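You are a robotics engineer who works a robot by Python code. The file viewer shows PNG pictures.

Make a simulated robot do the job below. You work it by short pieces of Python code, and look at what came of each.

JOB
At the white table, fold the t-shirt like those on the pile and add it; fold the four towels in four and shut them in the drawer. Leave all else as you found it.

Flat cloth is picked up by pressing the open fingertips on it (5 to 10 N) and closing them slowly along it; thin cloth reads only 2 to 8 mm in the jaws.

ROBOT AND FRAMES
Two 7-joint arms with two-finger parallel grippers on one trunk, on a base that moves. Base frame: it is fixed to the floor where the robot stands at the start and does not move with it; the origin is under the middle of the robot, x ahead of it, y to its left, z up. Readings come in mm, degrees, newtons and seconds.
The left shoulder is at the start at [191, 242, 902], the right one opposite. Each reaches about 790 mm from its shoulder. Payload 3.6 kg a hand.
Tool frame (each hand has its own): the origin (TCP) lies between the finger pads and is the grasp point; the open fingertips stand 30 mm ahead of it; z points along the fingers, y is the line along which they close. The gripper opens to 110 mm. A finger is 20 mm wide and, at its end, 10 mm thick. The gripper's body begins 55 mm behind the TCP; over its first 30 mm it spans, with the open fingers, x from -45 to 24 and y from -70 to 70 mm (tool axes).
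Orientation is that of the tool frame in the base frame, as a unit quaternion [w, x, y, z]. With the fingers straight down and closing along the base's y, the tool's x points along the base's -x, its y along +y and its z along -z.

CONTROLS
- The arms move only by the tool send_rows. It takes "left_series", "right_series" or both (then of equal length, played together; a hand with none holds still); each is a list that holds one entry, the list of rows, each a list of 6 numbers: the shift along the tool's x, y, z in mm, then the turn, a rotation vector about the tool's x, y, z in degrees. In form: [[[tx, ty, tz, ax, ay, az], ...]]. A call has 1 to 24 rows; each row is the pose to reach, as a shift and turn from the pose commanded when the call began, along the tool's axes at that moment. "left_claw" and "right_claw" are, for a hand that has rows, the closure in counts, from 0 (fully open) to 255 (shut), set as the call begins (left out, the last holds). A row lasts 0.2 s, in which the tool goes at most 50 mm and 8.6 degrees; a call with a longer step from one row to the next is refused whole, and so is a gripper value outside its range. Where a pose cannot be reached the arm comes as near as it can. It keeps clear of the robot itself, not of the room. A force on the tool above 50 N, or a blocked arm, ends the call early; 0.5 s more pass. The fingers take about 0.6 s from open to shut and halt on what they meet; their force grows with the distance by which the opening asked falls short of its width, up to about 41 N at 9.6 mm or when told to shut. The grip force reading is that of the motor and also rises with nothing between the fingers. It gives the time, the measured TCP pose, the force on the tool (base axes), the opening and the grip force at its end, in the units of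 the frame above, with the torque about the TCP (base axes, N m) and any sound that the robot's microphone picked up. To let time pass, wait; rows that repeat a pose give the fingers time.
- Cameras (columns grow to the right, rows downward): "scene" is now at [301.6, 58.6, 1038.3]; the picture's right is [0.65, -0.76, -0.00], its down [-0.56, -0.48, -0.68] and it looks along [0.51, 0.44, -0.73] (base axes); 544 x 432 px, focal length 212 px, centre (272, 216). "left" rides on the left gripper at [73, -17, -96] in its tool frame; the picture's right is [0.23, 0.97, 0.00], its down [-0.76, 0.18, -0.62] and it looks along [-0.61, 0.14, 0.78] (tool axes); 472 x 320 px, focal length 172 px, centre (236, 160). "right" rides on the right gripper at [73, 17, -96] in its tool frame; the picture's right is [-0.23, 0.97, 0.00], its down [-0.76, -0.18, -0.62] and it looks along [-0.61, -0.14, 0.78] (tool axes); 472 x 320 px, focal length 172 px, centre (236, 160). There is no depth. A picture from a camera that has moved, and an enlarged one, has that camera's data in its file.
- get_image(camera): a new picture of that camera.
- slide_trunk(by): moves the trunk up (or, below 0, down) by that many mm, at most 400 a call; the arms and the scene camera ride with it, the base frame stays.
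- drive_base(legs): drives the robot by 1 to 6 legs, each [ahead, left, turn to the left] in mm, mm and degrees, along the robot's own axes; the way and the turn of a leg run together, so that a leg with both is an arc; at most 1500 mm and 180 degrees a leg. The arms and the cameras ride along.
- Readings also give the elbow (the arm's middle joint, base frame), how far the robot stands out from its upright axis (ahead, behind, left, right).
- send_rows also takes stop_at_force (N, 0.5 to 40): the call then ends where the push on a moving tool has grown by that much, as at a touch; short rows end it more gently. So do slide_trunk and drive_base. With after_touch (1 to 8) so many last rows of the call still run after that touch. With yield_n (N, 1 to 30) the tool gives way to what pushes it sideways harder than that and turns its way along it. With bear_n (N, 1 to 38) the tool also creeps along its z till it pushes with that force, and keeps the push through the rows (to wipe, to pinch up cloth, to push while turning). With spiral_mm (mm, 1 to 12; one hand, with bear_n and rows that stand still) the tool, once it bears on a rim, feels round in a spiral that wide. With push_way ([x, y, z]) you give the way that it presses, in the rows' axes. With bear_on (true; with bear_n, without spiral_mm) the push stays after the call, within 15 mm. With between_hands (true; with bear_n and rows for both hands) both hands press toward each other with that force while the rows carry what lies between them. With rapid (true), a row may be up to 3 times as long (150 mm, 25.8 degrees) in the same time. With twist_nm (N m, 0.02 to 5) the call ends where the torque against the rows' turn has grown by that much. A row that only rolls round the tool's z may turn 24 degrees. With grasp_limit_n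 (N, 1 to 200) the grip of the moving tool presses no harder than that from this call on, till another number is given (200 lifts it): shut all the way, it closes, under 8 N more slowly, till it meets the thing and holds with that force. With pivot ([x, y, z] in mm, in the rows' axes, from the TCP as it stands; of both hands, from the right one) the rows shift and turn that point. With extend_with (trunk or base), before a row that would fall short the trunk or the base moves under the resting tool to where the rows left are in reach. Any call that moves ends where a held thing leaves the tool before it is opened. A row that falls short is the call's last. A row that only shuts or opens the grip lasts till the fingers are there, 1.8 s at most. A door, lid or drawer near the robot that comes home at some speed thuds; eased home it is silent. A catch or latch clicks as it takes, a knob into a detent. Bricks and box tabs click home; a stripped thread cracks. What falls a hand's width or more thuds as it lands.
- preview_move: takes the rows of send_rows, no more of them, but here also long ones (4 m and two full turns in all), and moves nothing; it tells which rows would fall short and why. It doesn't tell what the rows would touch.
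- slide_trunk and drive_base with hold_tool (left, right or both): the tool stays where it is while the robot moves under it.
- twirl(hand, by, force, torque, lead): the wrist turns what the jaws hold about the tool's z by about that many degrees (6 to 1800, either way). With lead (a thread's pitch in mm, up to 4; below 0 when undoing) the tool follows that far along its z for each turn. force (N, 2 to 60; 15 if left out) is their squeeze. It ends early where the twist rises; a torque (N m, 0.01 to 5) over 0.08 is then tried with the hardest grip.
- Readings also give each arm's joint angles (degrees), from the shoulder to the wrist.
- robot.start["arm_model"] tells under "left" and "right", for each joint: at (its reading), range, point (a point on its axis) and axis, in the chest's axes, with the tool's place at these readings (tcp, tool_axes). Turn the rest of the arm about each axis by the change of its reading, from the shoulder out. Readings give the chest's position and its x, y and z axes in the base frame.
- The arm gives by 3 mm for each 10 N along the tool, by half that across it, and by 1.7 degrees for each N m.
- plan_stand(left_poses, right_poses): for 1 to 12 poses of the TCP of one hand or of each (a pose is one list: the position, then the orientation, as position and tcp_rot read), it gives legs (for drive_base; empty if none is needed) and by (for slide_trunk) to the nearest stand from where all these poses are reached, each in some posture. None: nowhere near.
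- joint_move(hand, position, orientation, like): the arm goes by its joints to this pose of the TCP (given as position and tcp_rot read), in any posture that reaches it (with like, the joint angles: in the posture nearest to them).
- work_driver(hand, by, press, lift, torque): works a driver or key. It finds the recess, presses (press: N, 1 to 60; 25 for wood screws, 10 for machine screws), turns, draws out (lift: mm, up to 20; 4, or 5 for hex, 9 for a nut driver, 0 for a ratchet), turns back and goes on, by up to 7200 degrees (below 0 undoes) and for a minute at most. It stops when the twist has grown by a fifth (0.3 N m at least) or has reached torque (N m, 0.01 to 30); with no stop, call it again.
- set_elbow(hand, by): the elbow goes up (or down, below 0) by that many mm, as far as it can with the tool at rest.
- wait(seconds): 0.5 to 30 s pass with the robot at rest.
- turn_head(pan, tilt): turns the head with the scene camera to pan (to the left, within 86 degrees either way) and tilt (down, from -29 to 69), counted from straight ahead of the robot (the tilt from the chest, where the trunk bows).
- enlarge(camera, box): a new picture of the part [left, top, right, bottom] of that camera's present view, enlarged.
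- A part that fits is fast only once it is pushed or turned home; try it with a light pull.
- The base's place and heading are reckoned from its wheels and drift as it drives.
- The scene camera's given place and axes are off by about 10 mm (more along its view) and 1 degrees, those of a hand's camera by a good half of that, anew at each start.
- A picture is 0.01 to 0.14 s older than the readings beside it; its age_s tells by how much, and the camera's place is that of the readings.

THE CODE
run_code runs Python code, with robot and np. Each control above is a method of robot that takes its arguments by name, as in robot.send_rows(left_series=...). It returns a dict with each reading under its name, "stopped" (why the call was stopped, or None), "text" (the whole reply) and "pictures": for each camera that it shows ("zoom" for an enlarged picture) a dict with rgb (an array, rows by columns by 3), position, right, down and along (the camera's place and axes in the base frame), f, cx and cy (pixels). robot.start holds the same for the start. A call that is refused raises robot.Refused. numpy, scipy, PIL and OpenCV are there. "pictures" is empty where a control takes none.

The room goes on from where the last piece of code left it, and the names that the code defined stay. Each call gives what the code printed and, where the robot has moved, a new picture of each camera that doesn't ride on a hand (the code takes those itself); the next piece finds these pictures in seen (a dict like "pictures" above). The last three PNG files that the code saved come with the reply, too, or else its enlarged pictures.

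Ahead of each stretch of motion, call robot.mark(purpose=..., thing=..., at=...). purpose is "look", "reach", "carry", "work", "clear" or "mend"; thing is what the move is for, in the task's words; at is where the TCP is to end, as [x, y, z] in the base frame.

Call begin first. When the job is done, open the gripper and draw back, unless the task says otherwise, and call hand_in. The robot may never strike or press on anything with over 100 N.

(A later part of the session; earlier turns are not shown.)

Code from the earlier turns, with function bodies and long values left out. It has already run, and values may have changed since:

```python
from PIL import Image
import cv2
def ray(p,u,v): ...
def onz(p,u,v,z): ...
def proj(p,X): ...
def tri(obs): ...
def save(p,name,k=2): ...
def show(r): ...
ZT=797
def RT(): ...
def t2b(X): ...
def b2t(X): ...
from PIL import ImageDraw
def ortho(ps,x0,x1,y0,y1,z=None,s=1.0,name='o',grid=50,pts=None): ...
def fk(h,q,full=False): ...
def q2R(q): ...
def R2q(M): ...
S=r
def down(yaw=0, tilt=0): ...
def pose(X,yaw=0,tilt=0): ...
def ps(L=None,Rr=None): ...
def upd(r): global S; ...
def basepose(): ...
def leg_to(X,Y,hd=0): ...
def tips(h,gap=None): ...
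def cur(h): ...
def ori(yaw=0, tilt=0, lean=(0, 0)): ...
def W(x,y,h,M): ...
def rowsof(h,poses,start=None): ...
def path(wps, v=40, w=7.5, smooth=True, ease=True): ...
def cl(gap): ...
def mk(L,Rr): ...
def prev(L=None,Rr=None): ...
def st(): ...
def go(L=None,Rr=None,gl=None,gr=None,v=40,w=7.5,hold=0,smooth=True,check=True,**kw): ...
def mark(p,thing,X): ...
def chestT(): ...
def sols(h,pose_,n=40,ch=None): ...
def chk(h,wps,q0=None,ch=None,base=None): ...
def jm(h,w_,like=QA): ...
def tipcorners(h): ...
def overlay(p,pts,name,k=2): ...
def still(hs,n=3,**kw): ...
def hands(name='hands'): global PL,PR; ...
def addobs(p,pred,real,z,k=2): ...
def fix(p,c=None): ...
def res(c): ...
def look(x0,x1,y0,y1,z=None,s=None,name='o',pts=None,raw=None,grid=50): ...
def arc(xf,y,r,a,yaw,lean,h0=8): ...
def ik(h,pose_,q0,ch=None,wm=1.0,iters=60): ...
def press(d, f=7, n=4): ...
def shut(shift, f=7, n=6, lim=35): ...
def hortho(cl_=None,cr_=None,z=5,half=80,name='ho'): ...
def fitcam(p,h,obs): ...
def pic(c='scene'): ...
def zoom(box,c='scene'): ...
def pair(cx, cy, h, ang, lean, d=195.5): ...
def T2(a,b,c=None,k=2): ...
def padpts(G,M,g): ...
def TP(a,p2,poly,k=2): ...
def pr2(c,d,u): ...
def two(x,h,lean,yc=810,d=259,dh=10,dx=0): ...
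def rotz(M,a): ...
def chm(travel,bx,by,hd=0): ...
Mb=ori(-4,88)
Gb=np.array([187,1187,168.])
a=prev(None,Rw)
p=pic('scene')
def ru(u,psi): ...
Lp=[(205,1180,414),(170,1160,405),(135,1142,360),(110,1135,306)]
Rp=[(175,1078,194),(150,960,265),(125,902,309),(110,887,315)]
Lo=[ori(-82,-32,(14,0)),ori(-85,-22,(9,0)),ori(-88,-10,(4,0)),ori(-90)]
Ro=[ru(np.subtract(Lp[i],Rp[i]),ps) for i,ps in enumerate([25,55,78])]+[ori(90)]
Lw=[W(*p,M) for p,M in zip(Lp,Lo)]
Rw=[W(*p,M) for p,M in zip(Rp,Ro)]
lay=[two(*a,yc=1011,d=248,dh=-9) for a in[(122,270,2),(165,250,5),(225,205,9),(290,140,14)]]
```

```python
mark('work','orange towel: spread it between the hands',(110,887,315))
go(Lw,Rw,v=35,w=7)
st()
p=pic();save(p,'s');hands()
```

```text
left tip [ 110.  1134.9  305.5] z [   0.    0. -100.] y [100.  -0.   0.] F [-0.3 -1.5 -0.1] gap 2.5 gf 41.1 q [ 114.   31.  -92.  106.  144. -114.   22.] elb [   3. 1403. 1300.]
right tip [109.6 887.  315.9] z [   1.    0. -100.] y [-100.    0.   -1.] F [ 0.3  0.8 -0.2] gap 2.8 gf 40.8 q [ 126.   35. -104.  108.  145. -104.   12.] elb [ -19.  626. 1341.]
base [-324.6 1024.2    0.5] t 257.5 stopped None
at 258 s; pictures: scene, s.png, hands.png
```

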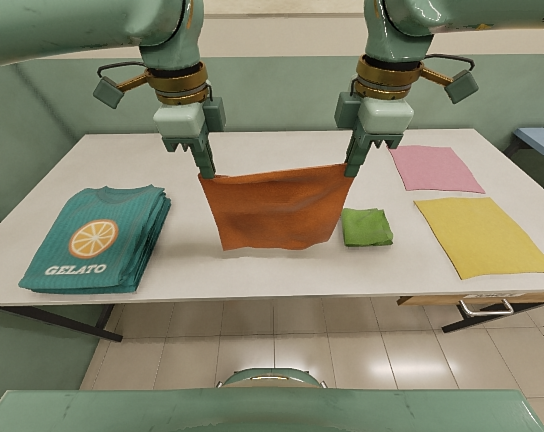

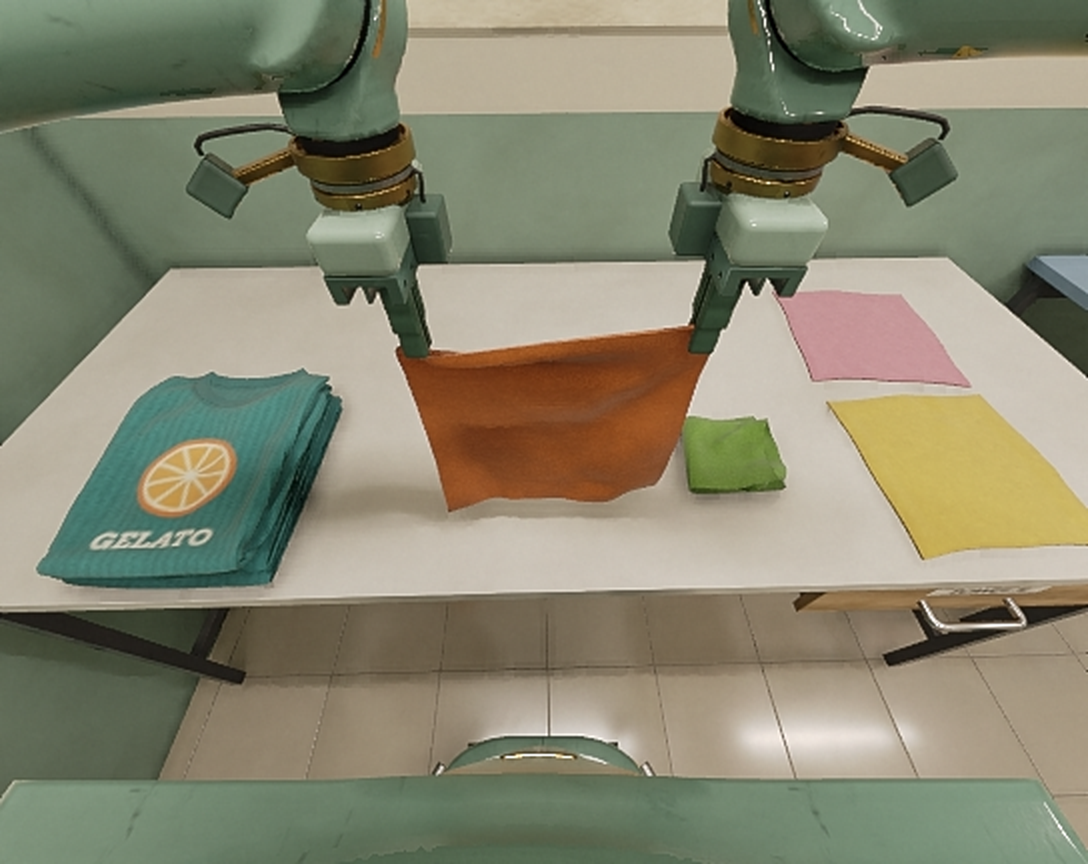

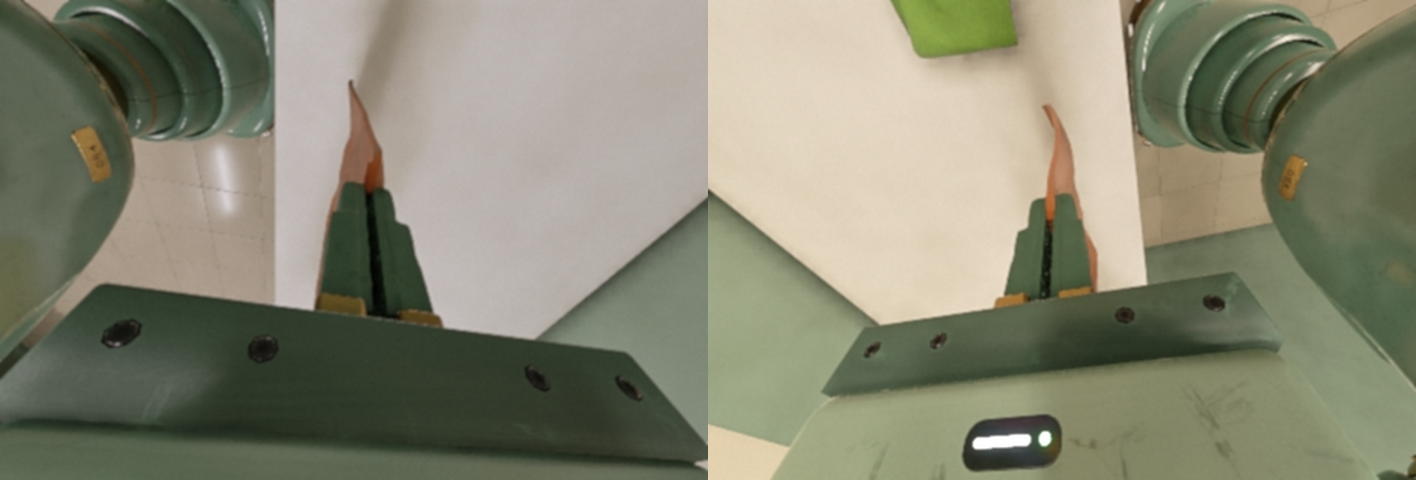

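```python
Z=zoom([185,140,375,270]);save(Z,'z',2)
def onX(p,u,v,X0):
    o=b2t(p['position']);d=RT().T@ray(p,u,v);t=(X0-o[0])/d[0];return o+d*t-[0,0,ZT]
def vortho(p,X0,y0,y1,h0,h1,s=3,name='v'):
    ys=np.arange(y1,y0,-1/s);hs=np.arange(h1,h0,-1/s);Y,H=np.meshgrid(ys,hs)
    P=t2b(np.stack([np.full(Y.size,X0),Y.ravel(),H.ravel()+ZT],1));uv=proj(p,P).reshape(Y.shape+(2,)).astype(np.float32)
    im=Image.fromarray(cv2.remap(p['rgb'],uv[...,0]-.5,uv[...,1]-.5,cv2.INTER_CUBIC));d=ImageDraw.Draw(im)
    for y in range(int(np.ceil(y0/50)*50),int(y1),50): d.line([((y1-y)*s,0),((y1-y)*s,im.height)],fill=(0,0,255));d.text(((y1-y)*s+2,2),str(y),fill=(255,255,0))
    for h in range(int(np.ceil(h0/50)*50),int(h1),50): d.line([(0,(h1-h)*s),(im.width,(h1-h)*s)],fill=(0,0,255));d.text((2,(h1-h)*s+2),str(h),fill=(255,255,0))
    im.save(name+'.png')
vortho(Z,110,830,1190,0,380,s=2.5)
Z2=zoom([190,155,240,195]);save(Z2,'z2',1.5)
```

```text
at 260 s; pictures: z.png, v.png, z2.png
```

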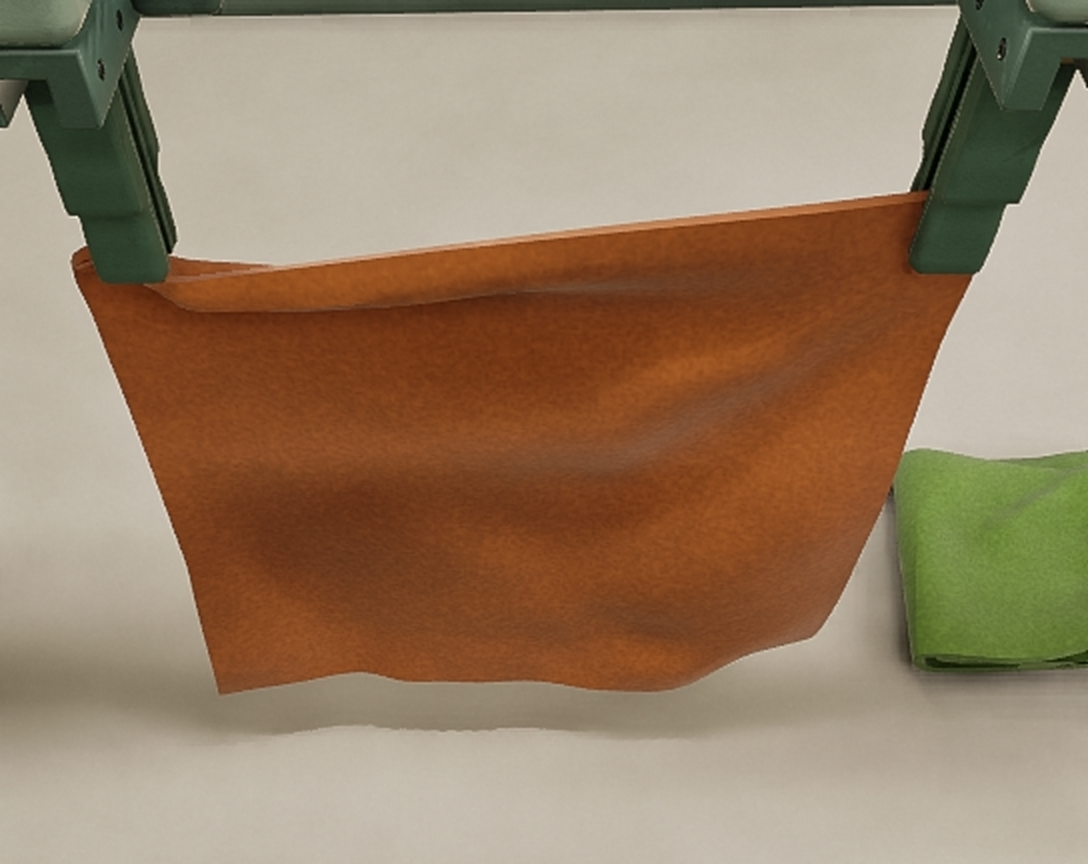

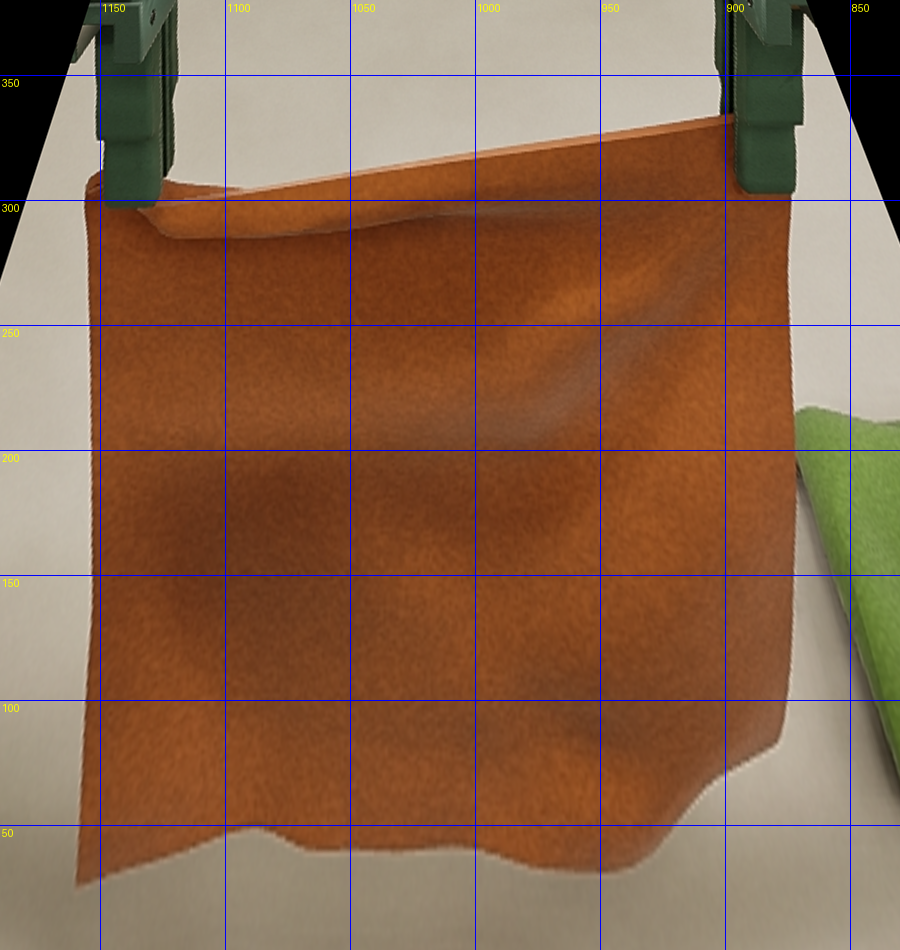

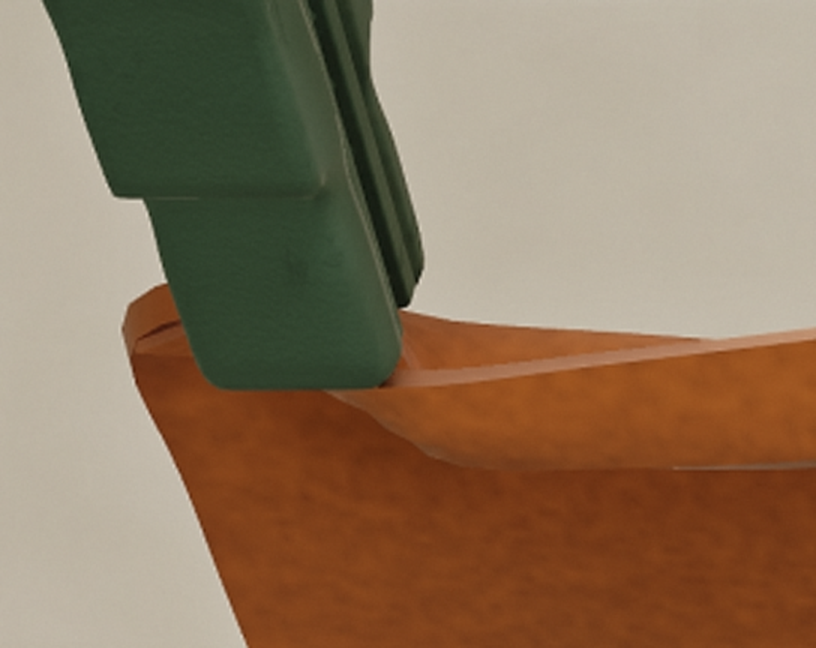

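```python
lay=[two(*a,yc=1011,d=250,dh=9) for a in[(116,276,1),(160,256,4),(200,238,7),(245,200,10),(298,140,14)]]
a=prev([a[0] for a in lay],[a[1] for a in lay]);assert 'every row' in a['text']
mark('work','orange towel: lay the lower half',(298,886,136))
go([a[0] for a in lay],[a[1] for a in lay],v=28)
st()
look(60,380,820,1200,raw='raw');hands()
```

```text
every row is in reach
left tip [ 297.9 1136.   143.5] z [ 23.  -0. -97.] y [97. -1. 23.] F [-0.4 -0.9 -0.2] gap 2.5 gf 41.6 q [ 88.  18. -87.  68. 100. -94. -12.] elb [  37. 1336. 1172.]
right tip [296.4 886.3 133.7] z [ 23.  -0. -97.] y [-97.  -1. -23.] F [0.4 0.7 0. ] gap 2.8 gf 41.1 q [  96.   22. -102.   72.  106.  -82.  -14.] elb [  39.  692. 1205.]
base [-324.6 1024.2    0.5] t 262.8 stopped None
at 264 s; pictures: scene, o.png, raw.png, hands.png
```

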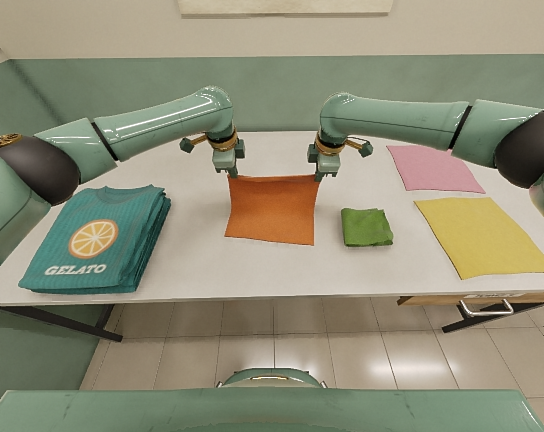

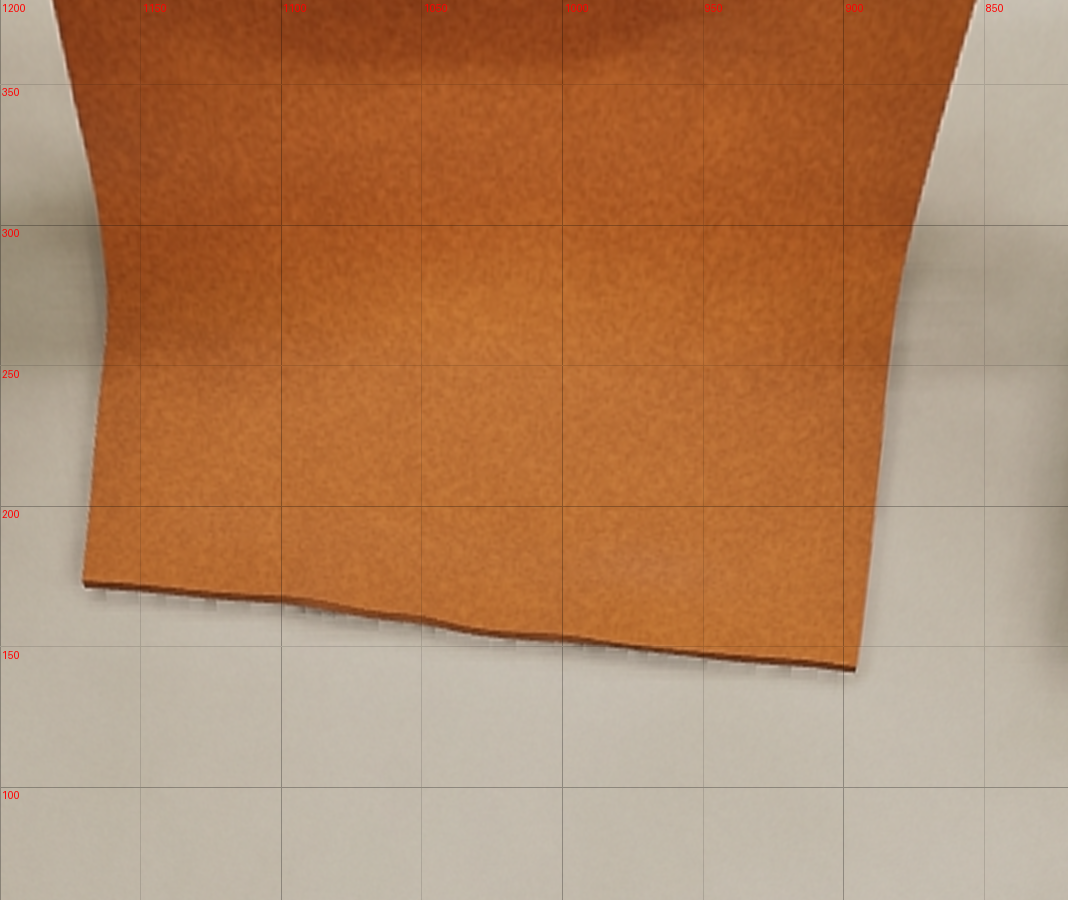

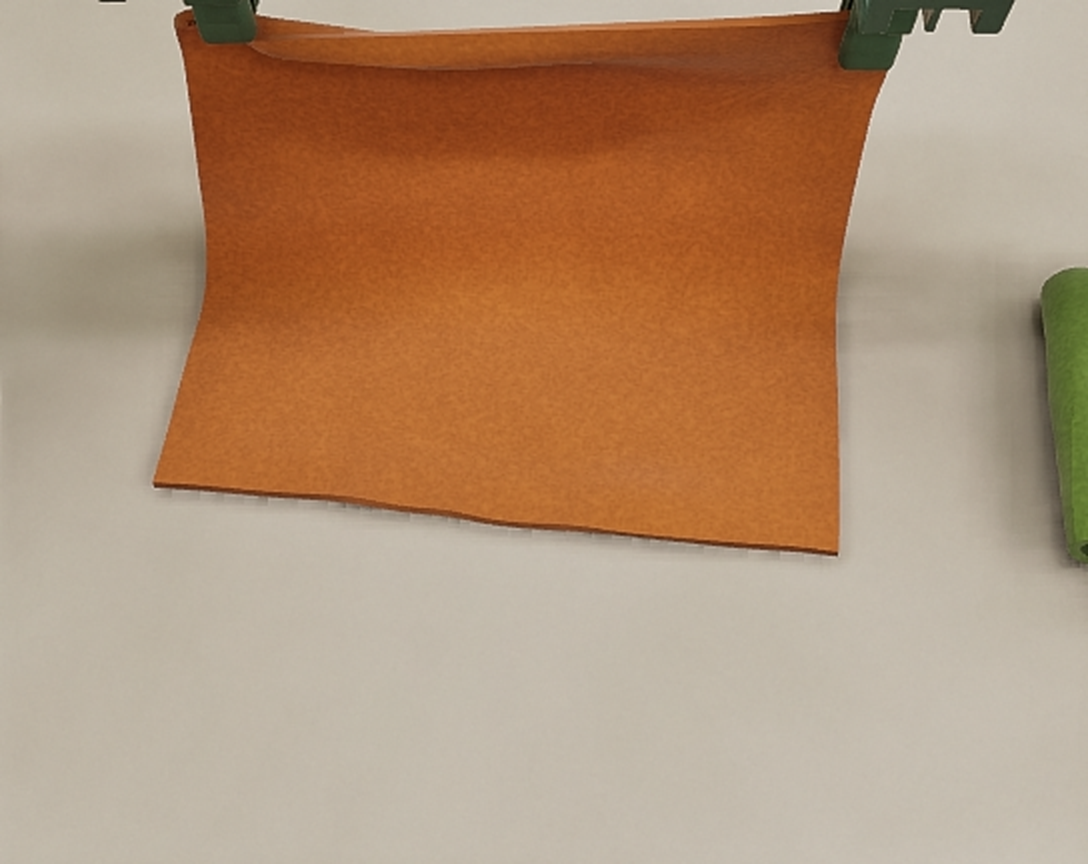

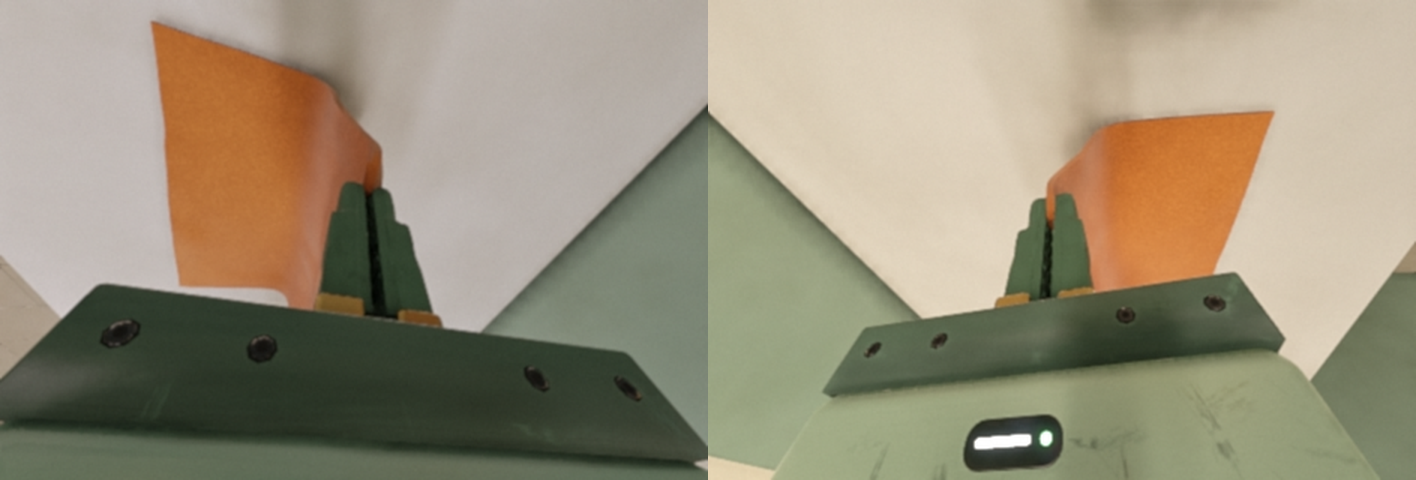

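```python
cL=np.array([173,1170.]);cR=np.array([142,896.]);u=(cL-cR)/np.linalg.norm(cL-cR);n=np.array([u[1],-u[0]]);ang=np.degrees(np.arctan2(n[1],n[0]))
def wl(nn,h,lean,f=1,inn=18): p=cL+n*nn-u*inn;return W(*p,h,rotz(ori(-90,0,(lean,0)),ang*f))
def wr(nn,h,lean,f=1,inn=10): p=cR+n*nn+u*inn;return W(*p,h,rotz(ori(90,0,(lean,0)),ang*f))
Lw=[wl(112,116,24,.7),wl(74,77,36),wl(47,44,46),wl(36,27,50)]
Rw=[wr(110,120,26,.7),wr(65,82,38),wr(37,45,48),wr(26,25,54)]
print([np.round(a[0]-[0,0,ZT]) for a in Lw+Rw],[round(np.linalg.norm(a[0]-b[0])) for a,b in zip(Lw,Rw)])
a=prev(Lw,Rw);assert 'every row' in a['text']
mark('work','orange towel: first fold',Rw[-1][0]-[0,0,ZT])
go(Lw,Rw,v=26)
st()
look(60,380,820,1200,raw='raw');hands()
```

```text
[array([ 282., 1140.,  116.]), array([ 245., 1144.,   77.]), array([ 218., 1147.,   44.]), array([ 207., 1148.,   27.]), array([252., 894., 120.]), array([208., 899.,  82.]), array([180., 902.,  45.]), array([169., 903.,  25.])] [248, 248, 248, 248]
every row is in reach
left tip [ 207.5 1147.7   27. ] z [ 77.  -8. -64.] y [63. -7. 77.] F [-0.6 -2.4  0.4] gap 2.5 gf 40.4 q [ 62.  36. -96. 106.  22. -77.  22.] elb [ -46. 1426. 1059.]
right tip [169.4 903.8  24.5] z [ 81.  -9. -58.] y [-58.   7. -81.] F [ 0.6  2.4 -0.1] gap 2.8 gf 40.5 q [  78.   24. -122.  110.   37. -104.   66.] elb [  13.  680. 1103.]
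base [-324.6 1024.2    0.5] t 266.2 stopped None
at 266 s; pictures: scene, o.png, raw.png, hands.png
```

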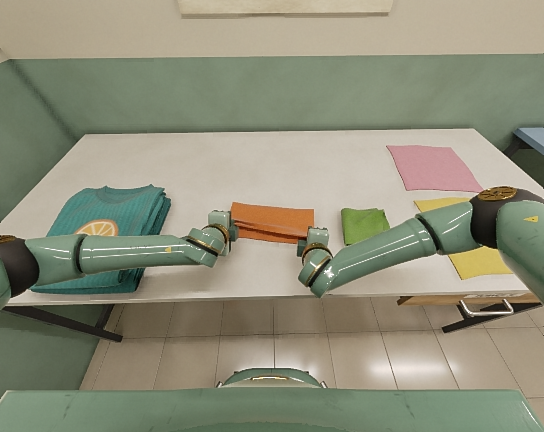

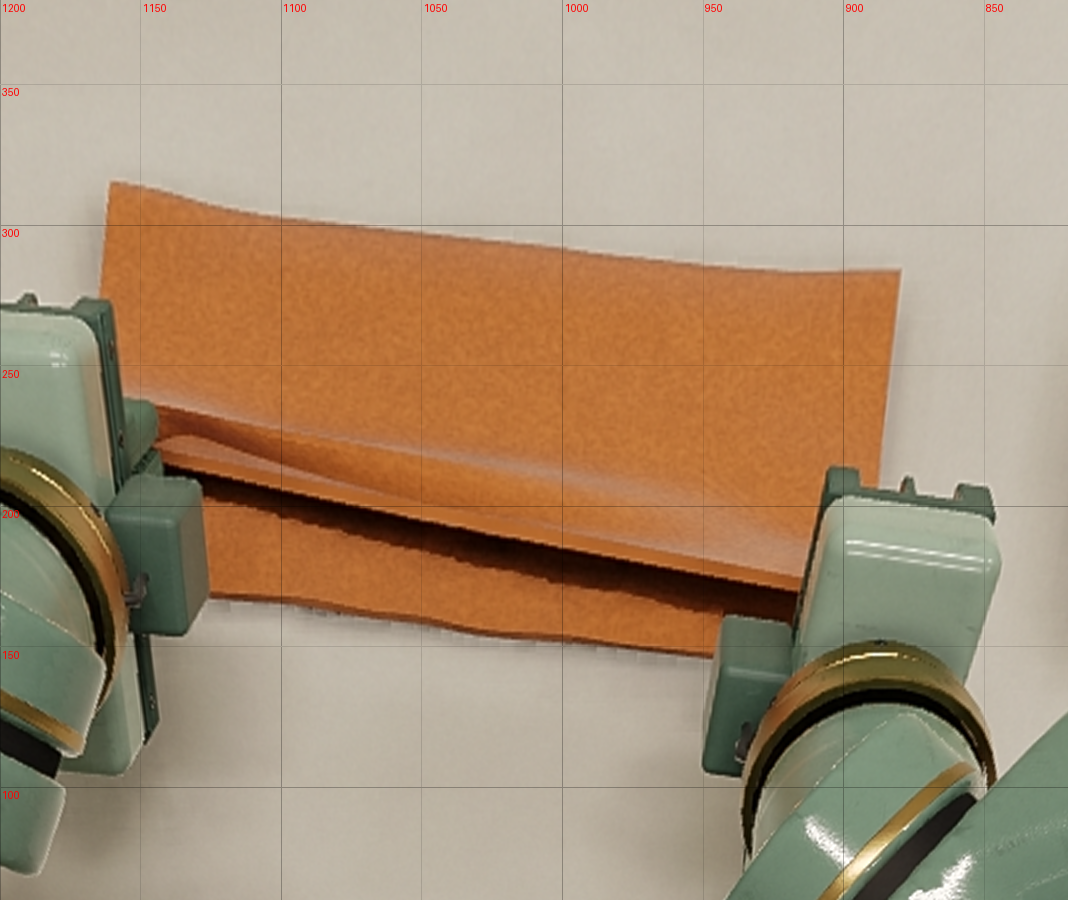

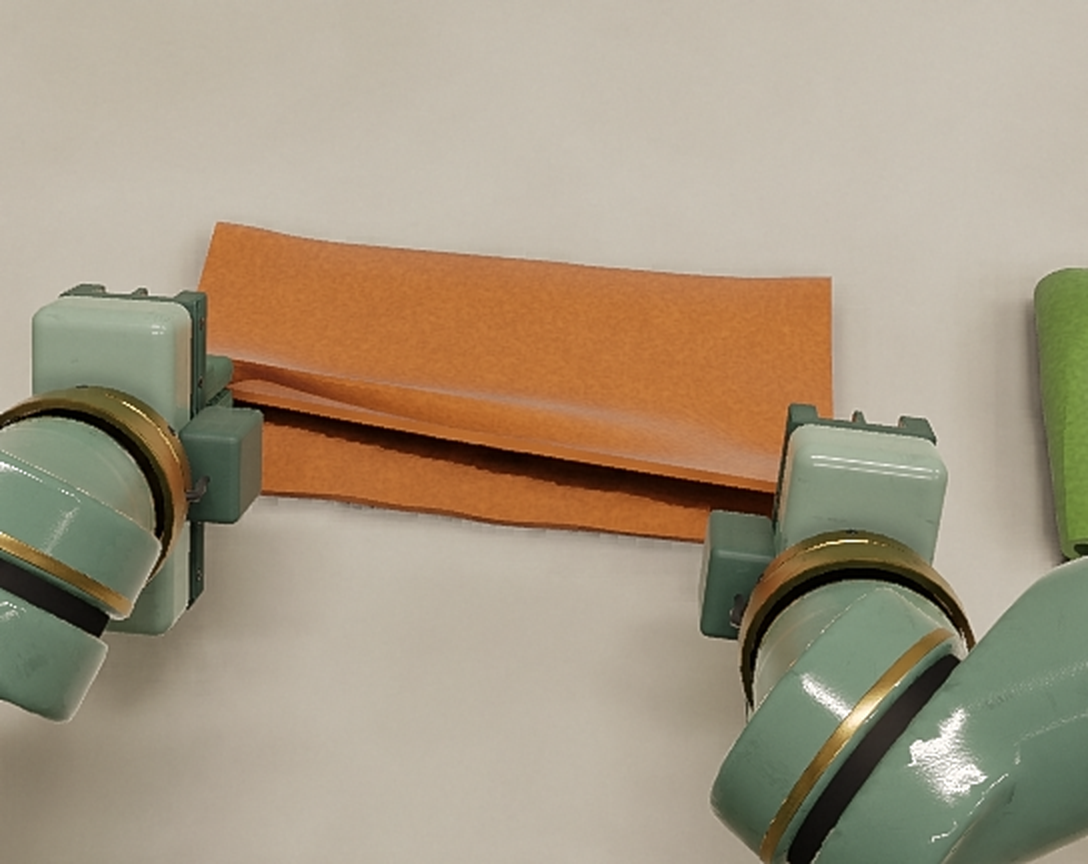

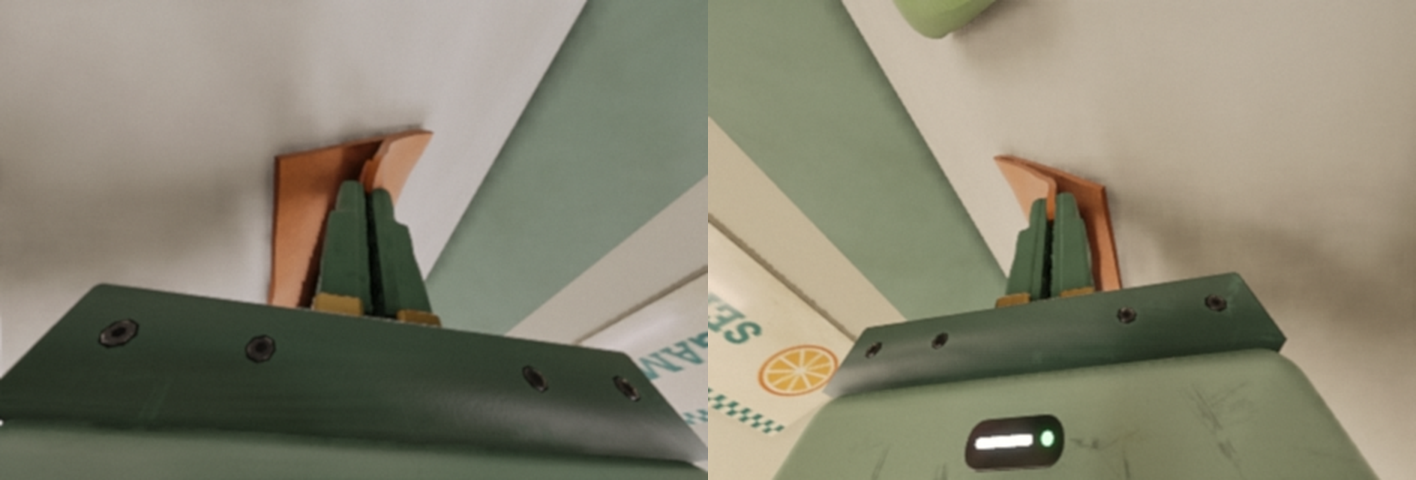

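```python
Lw=[wl(36,27,50),wl(2,52,46),W(140,1215,130,ori(-70,0,(20,0))),W(130,1280,190,ori(-55,0,(5,0)))]
Rw=[wr(26,25,54),wr(-9,50,48),W(105,905,95,ori(62,0,(25,0))),W(75,930,120,ori(30,0,(8,0)))]
a=prev(Lw,Rw);assert 'every row' in a['text']
mark('clear','orange towel',(75,930,120))
still(['left','right'],2,left_claw=cl(18),right_claw=cl(18))
go(Lw[1:],Rw[1:],v=36)
st()
look(60,380,820,1200,raw='raw');hands()
```

```text
every row is in reach
left tip [ 129.5 1279.6  189.9] z [   9.   -0. -100.] y [82. 57.  7.] F [-0.5  0.1 -0.3] gap 18.6 gf 0.1 q [  88.   56.  -81.  114.  118. -111.   39.] elb [ -69. 1508. 1189.]
right tip [ 74.7 929.6 120.2] z [ 14.  -1. -99.] y [-50.  86.  -7.] F [ 0.1 -0.  -0.1] gap 17.7 gf 0.1 q [  92.   31. -101.  120.  102.  -98.   92.] elb [  20.  647. 1186.]
base [-324.6 1024.2    0.5] t 274.4 stopped None
at 274 s; pictures: scene, o.png, raw.png, hands.png
```

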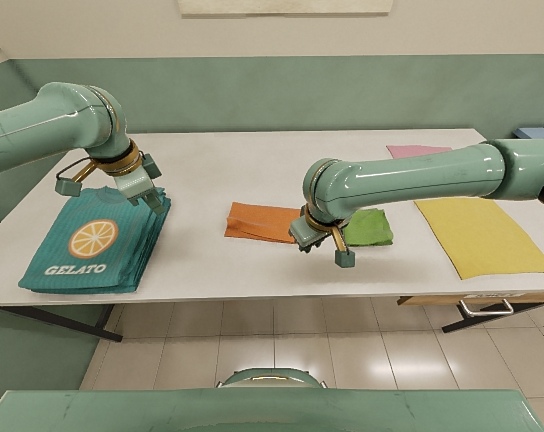

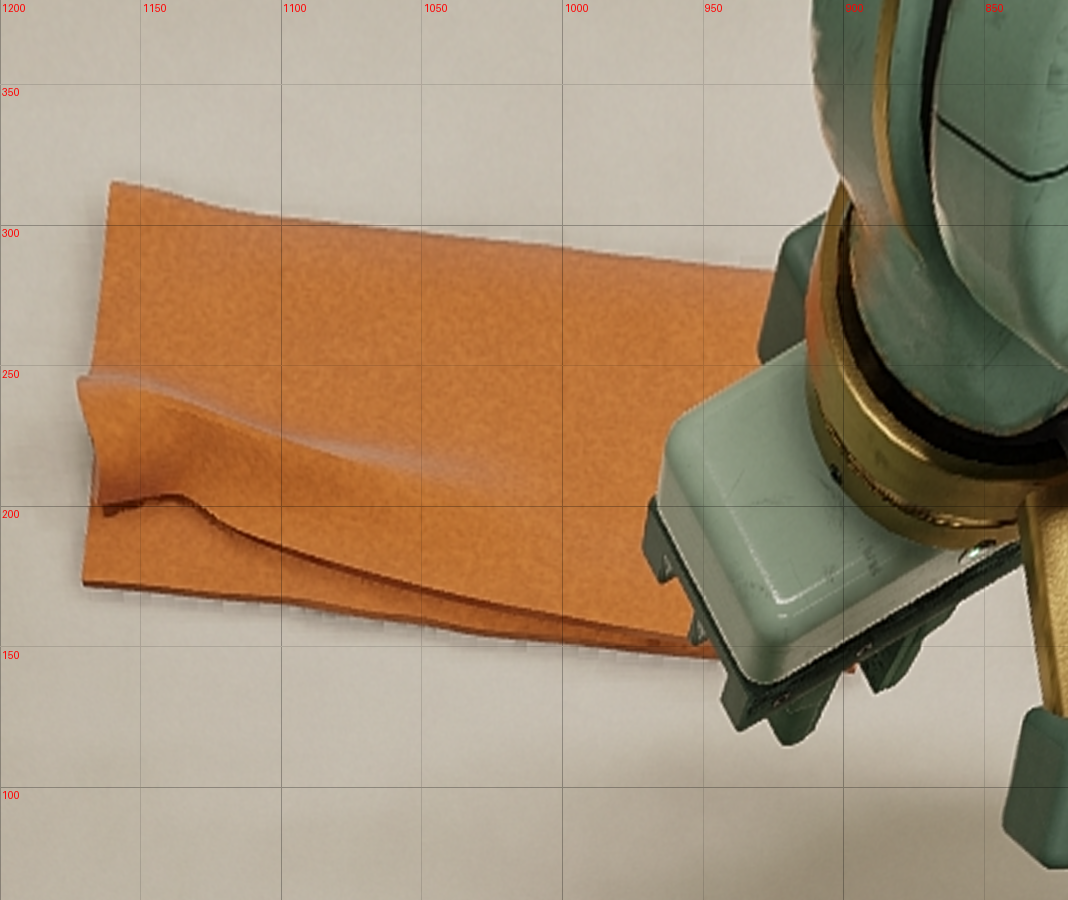

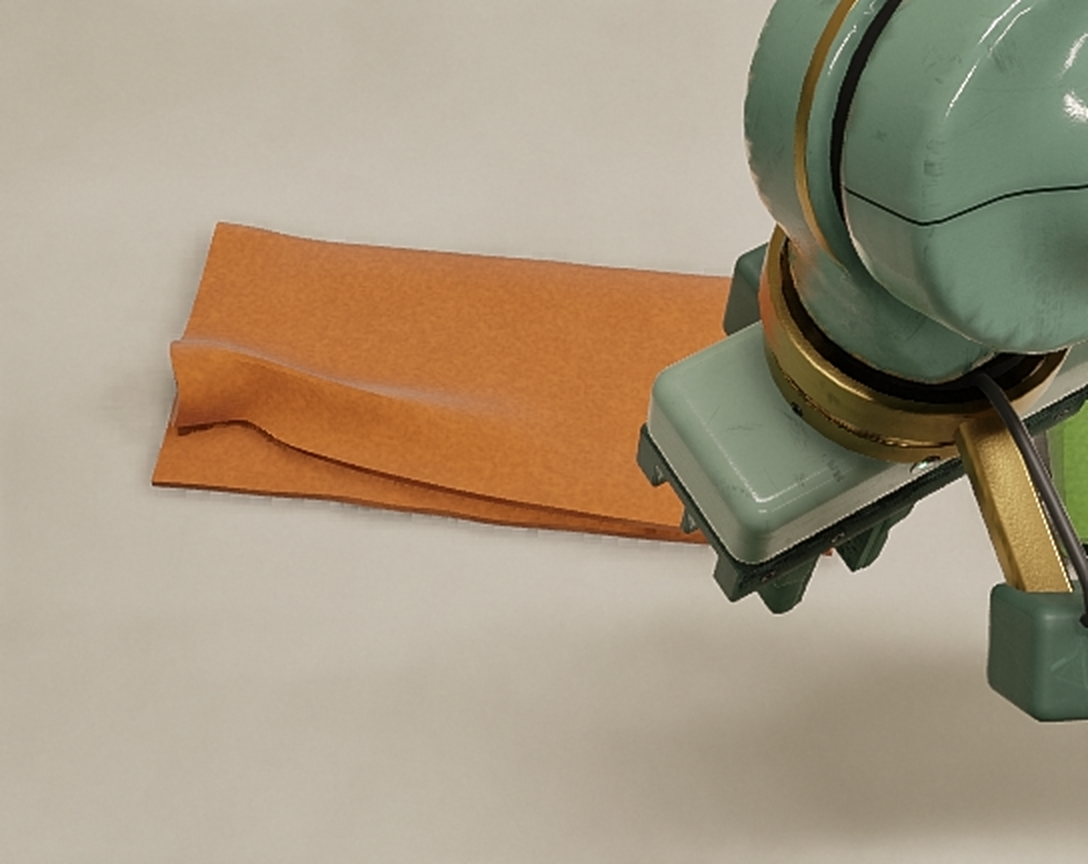

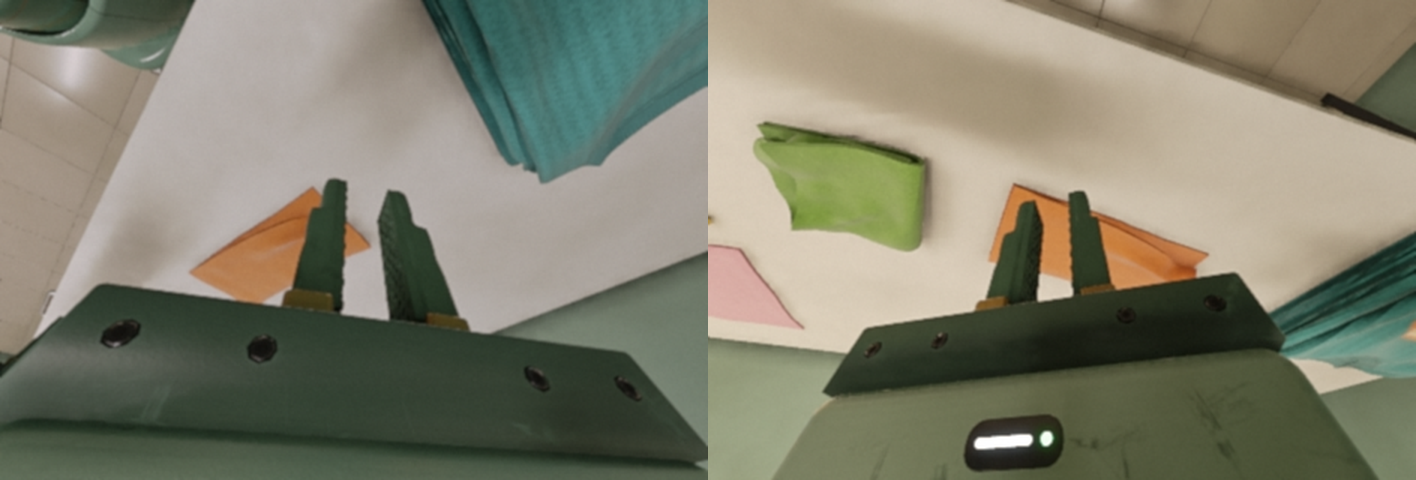

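```python
ZS=zoom([215,195,265,245]);save(ZS,'zs',1)
ZR=zoom([280,150,350,200],'right');save(ZR,'zr',2)
ZL=zoom([150,110,260,190],'left');save(ZL,'zl',2)
print(ZS['rgb'].shape,ZR['rgb'].shape,ZL['rgb'].shape)
```

```text
(432, 544, 3) (320, 472, 3) (320, 472, 3)
at 274 s; pictures: zs.png, zr.png, zl.png
```

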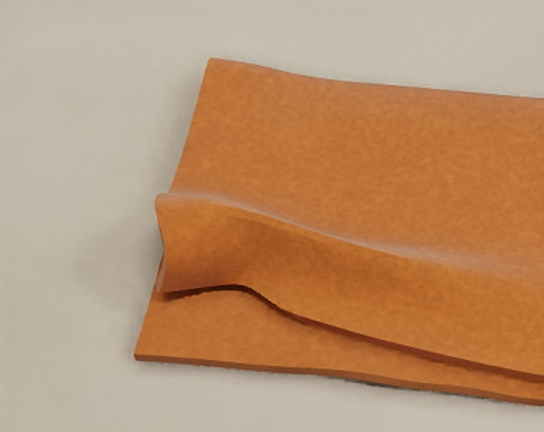

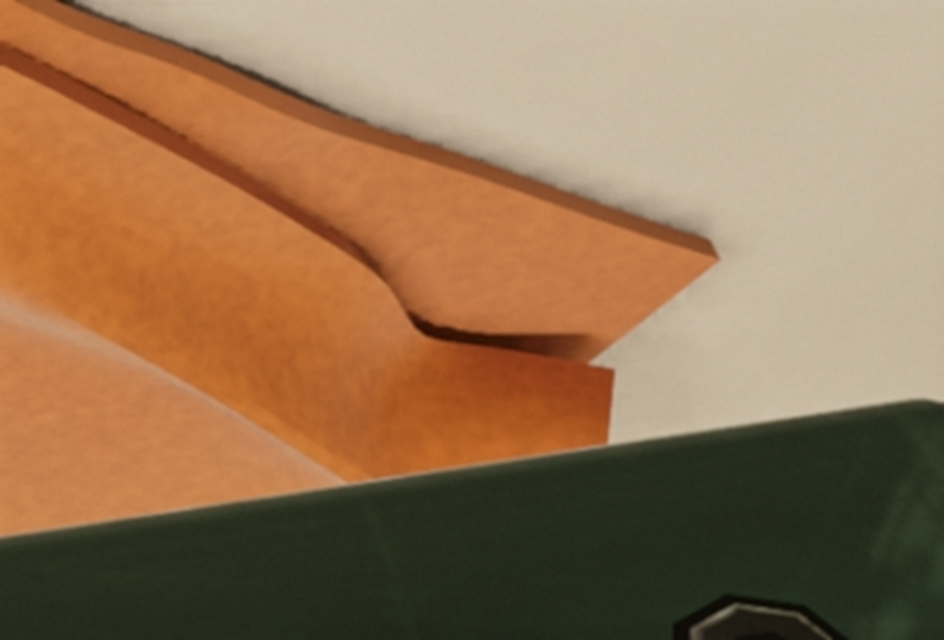

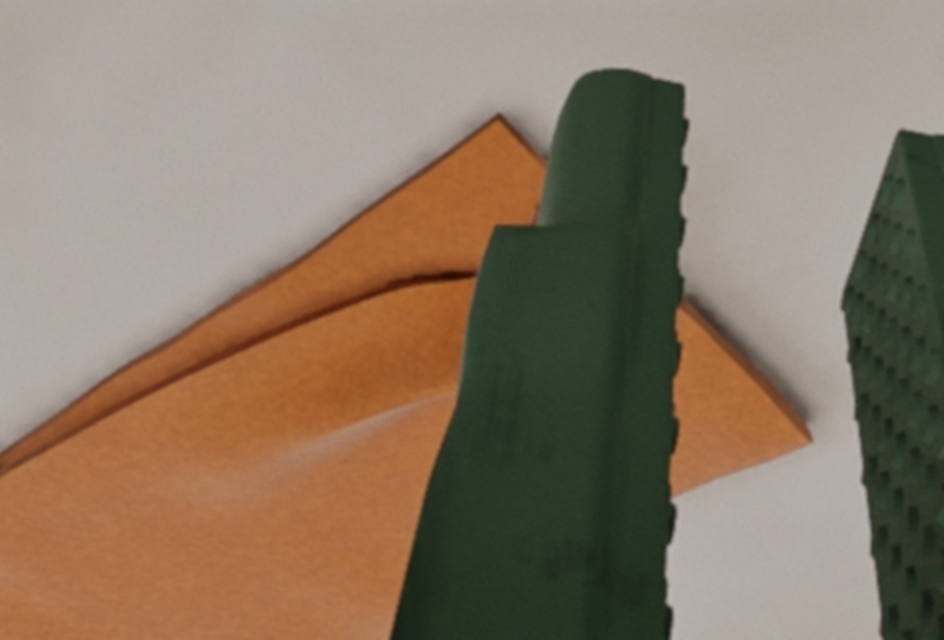

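```python
print('lower',T2((ZS,270,710),(ZR,718,260),(ZL,499,118)))
print('corner',T2((ZS,324,584),(ZR,613,370)))
print('notch',T2((ZS,490,570),(ZR,425,335),(ZL,420,280)))
print('crest',TP((ZS,314,392),ZR,[(613,370),(600,560)]))
print('ridge',TP((ZS,560,440),ZR,[(0,300),(180,380),(345,480),(420,540)]))
print('fold',T2((ZS,420,118),(ZL,811,440)))
```

```text
lower (array([ 177.8, 1172.7,   -2.3]), array([1. , 3.3, 2.7]))
corner (array([ 197.5, 1162.4,   10.5]), array([1.5, 1.5]))
notch (array([ 194.6, 1129.4,   12.8]), array([3.5, 5.2, 6.3]))
crest (array([ 217.9, 1163.6,   36.6]), array([1.4, 1.4]), array([600., 560.]))
ridge (array([ 214.6, 1118.7,   31.6]), array([1.5, 1.5]), array([345., 480.]))
fold (array([ 315. , 1160.6,    1.6]), array([0.9, 0.9]))
at 274 s; pictures: none, as the robot has not moved
```

```python
Mg=rotz(ori(0,0,(0,-8)),-5);ug=np.array([np.sin(np.radians(5)),np.cos(np.radians(5))])
E=np.array([254,1165.]);G=E+ug*(4-20)
Rw=[W(170,1040,125,ori(10,0,(3,-4))),W(G[0]-4,G[1]-8,75,Mg),W(*G,40,Mg)]
Lw=[W(95,1310,210,ori(-52,0,(3,0))),W(75,1320,220,ori(-50)),W(70,1322,220,ori(-50))]
a=prev(Lw,Rw+[]);assert 'every row' in a['text']
prev(None,Rw+[W(*G,3,Mg)])
mark('reach','orange towel: left short edge',(*G,3))
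go(Lw,Rw,gr=40,v=40)
st()
hortho(None,E,z=5,half=90);hands()
p=pic('right');overlay(p,padpts((*G,3),Mg,40),'ov')
```

```text
right hand would fall short: row 2, 3 (row 2: joint 2 at its end (1 is at the shoulder); short by 52.0 mm and 6.0 degrees; the last pose is in reach with the trunk moved by -250.0 mm; with extend_with the robot looks for a place from which the rows are in reach)
Traceback (most recent call last):
  File "code102", line 5, in <module>
    a=prev(Lw,Rw+[]);assert 'every row' in a['text']
                            ^^^^^^^^^^^^^^^^^^^^^^^^
AssertionError
at 274 s; pictures: scene
```

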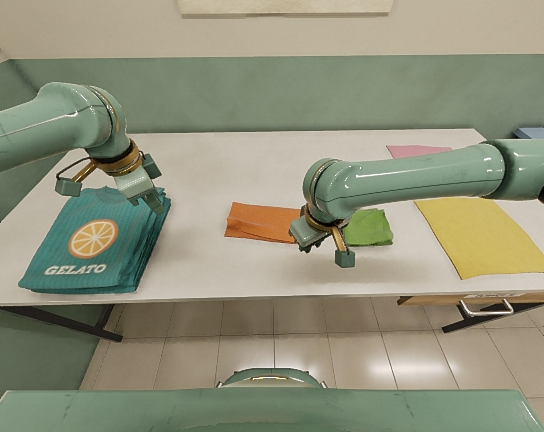

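```python
def arc2(G,ug,Mf,yaw,fin,hs=(36,78,98,88,56,28),ls=(-4,4,12,18,24,28)):
    ds=np.array([18,58,111,161,198,212])*fin/212
    return [W(*(G-ug*d),h,rotz(ori(0,0,(0,l)),yaw)) for d,h,l in zip(ds,hs,ls)]
Gc=G-ug*17
A2=arc2(Gc,ug,Mg,-5,222)
tr=S['chest position'][2]-886;print(tr)
for b in[(-245,1024,0),(-250,1070,0),(-300,1040,15),(-260,1024,10)]:
    print(b);chk('right',[W(*G,40,Mg),W(*G,3,Mg)]+A2[1::2],ch=chm(tr,*b))
```

```text
331.79999999999995
(-245, 1024, 0)
right [ 253. 1149.   40.] e 21 m 2 [  77.  -21.  -90.   39.  100. -100.   98.] elb [  81.  921. 1118.]
right [ 253. 1149.    3.] e 27 m 2 [ 72. -21. -90.  37.  94. -95.  95.] elb [  73.  921. 1098.]
right [ 246. 1072.   78.] e 0 m 25 [  78.    2.  -85.   71.  103. -101.  105.] elb [ 114.  799. 1114.]
right [236. 964.  88.] e 0 m 48 [ 70.  30. -75.  96. 101. -91.  94.] elb [  75.  652. 1092.]
right [232. 911.  28.] e 0 m 50 [ 52.  38. -62.  94.  96. -80.  72.] elb [  12.  611. 1039.]
(-250, 1070, 0)
right [ 253. 1149.   40.] e 0 m 4 [  75.  -19.  -84.   37.   97. -107.   96.] elb [  78.  957. 1110.]
right [ 253. 1149.    3.] e 3 m 2 [ 73. -21. -90.  31.  96. -98.  90.] elb [  69.  967. 1101.]
right [ 246. 1072.   78.] e 0 m 33 [  78.   10.  -85.   78.  104. -101.  104.] elb [ 108.  802. 1114.]
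right [236. 964.  88.] e 0 m 47 [ 69.  36. -73.  97. 103. -91.  89.] elb [  54.  667. 1095.]
right [232. 911.  28.] e 0 m 51 [ 50.  43. -58.  93. 100. -81.  65.] elb [  -8.  635. 1045.]
(-300, 1040, 15)
right [ 253. 1149.   40.] e 0 m 19 [  76.   -4.  -80.   41.   99. -108.  100.] elb [  90.  948. 1109.]
right [ 253. 1149.    3.] e 0 m 14 [  72.   -9.  -76.   31.   90. -102.   92.] elb [  73.  968. 1093.]
right [ 246. 1072.   78.] e 0 m 47 [  76.   24.  -80.   80.  104. -101.  106.] elb [ 119.  796. 1115.]
right [236. 964.  88.] e 0 m 44 [ 64.  50. -68. 100. 102. -87.  90.] elb [  67.  658. 1106.]
right [232. 911.  28.] e 0 m 48 [ 41.  56. -50.  96. 101. -73.  66.] elb [   8.  619. 1065.]
(-260, 1024, 10)
right [ 253. 1149.   40.] e 0 m 10 [  75.  -13.  -83.   40.   99. -108.  102.] elb [ 101.  940. 1109.]
right [ 253. 1149.    3.] e 0 m 6 [  71.  -17.  -80.   29.   90. -101.   94.] elb [  83.  960. 1095.]
right [ 246. 1072.   78.] e 0 m 40 [  77.   17.  -84.   82.  103. -101.  111.] elb [ 141.  787. 1115.]
right [236. 964.  88.] e 0 m 40 [ 67.  44. -73. 104. 100. -88.  97.] elb [  91.  643. 1100.]
right [232. 911.  28.] e 0 m 43 [ 46.  51. -58. 101.  96. -73.  73.] elb [  28.  598. 1058.]
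at 274 s; pictures: none, as the robot has not moved
```

```python
for t_,b in[(210,(-324.6,1024,0.5)),(160,(-324.6,1024,0.5)),(210,(-300,1060,0)),(210,(-324,1024,8))]:
    print(t_,b);chk('right',[W(*G,40,Mg),W(*G,3,Mg)]+A2[1::2],ch=chm(t_,*b))
print('left option')
MgL=rotz(ori(0,0,(0,8)),-6)
chk('left',[W(200,906,40,MgL),W(200,906,3,MgL)])
```

```text
210 (-324.6, 1024, 0.5)
right [ 253. 1149.   40.] e 22 m 2 [ 100.  -21.  -90.   37.  118. -110.   99.] elb [  62.  925. 1070.]
right [ 253. 1149.    3.] e 24 m 2 [  95.  -21.  -90.   36.  112. -106.   97.] elb [  60.  925. 1048.]
right [ 246. 1072.   78.] e 0 m 24 [ 101.    1.  -84.   66.  121. -110.  105.] elb [  95.  809. 1076.]
right [236. 964.  88.] e 0 m 44 [ 95.  29. -77.  91. 120. -99.  97.] elb [  69.  660. 1053.]
right [232. 911.  28.] e 0 m 48 [ 77.  40. -65.  96. 113. -90.  81.] elb [ 19. 605. 987.]
160 (-324.6, 1024, 0.5)
right [ 253. 1149.   40.] e 12 m 2 [ 110.  -21.  -90.   41.  128. -118.  107.] elb [  87.  925. 1050.]
right [ 253. 1149.    3.] e 12 m 2 [ 105.  -21.  -90.   41.  122. -115.  105.] elb [  86.  925. 1027.]
right [ 246. 1072.   78.] e 0 m 26 [ 112.    3.  -86.   73.  130. -112.  112.] elb [ 119.  797. 1065.]
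right [236. 964.  88.] e 0 m 37 [ 107.   31.  -79.   97.  127. -101.  103.] elb [  90.  649. 1041.]
right [232. 911.  28.] e 0 m 40 [ 89.  44. -69. 104. 119. -90.  88.] elb [ 42. 587. 973.]
210 (-300, 1060, 0)
right [ 253. 1149.   40.] e 0 m 5 [  97.  -18.  -86.   44.  119. -120.  107.] elb [  93.  940. 1061.]
right [ 253. 1149.    3.] e 0 m 5 [  92.  -18.  -85.   42.  112. -117.  104.] elb [  87.  944. 1036.]
right [ 246. 1072.   78.] e 0 m 32 [ 102.    9.  -87.   79.  123. -108.  109.] elb [ 118.  796. 1083.]
right [236. 964.  88.] e 0 m 43 [ 96.  36. -78. 100. 121. -97.  97.] elb [  72.  657. 1058.]
right [232. 911.  28.] e 0 m 42 [ 76.  47. -66. 102. 115. -88.  79.] elb [ 16. 607. 995.]
210 (-324, 1024, 8)
right [ 253. 1149.   40.] e 0 m 10 [  97.  -13.  -84.   40.  118. -120.  107.] elb [  93.  940. 1059.]
right [ 253. 1149.    3.] e 0 m 8 [  92.  -15.  -82.   38.  110. -117.  104.] elb [  86.  945. 1037.]
right [ 246. 1072.   78.] e 0 m 38 [ 102.   15.  -86.   79.  123. -108.  111.] elb [ 128.  792. 1082.]
right [236. 964.  88.] e 0 m 43 [ 95.  42. -78. 101. 120. -96. 100.] elb [  87.  647. 1060.]
right [232. 911.  28.] e 0 m 40 [ 74.  54. -64. 104. 113. -85.  82.] elb [  31.  592. 1001.]
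left option
left [200. 906.  40.] e 27 m 2 [ 77. -21. -90.  36.  97. -96.  82.] elb [   1. 1129. 1121.]
left [200. 906.   3.] e 34 m 2 [ 73. -21. -90.  34.  91. -91.  79.] elb [  -7. 1128. 1102.]
at 274 s; pictures: none, as the robot has not moved
```

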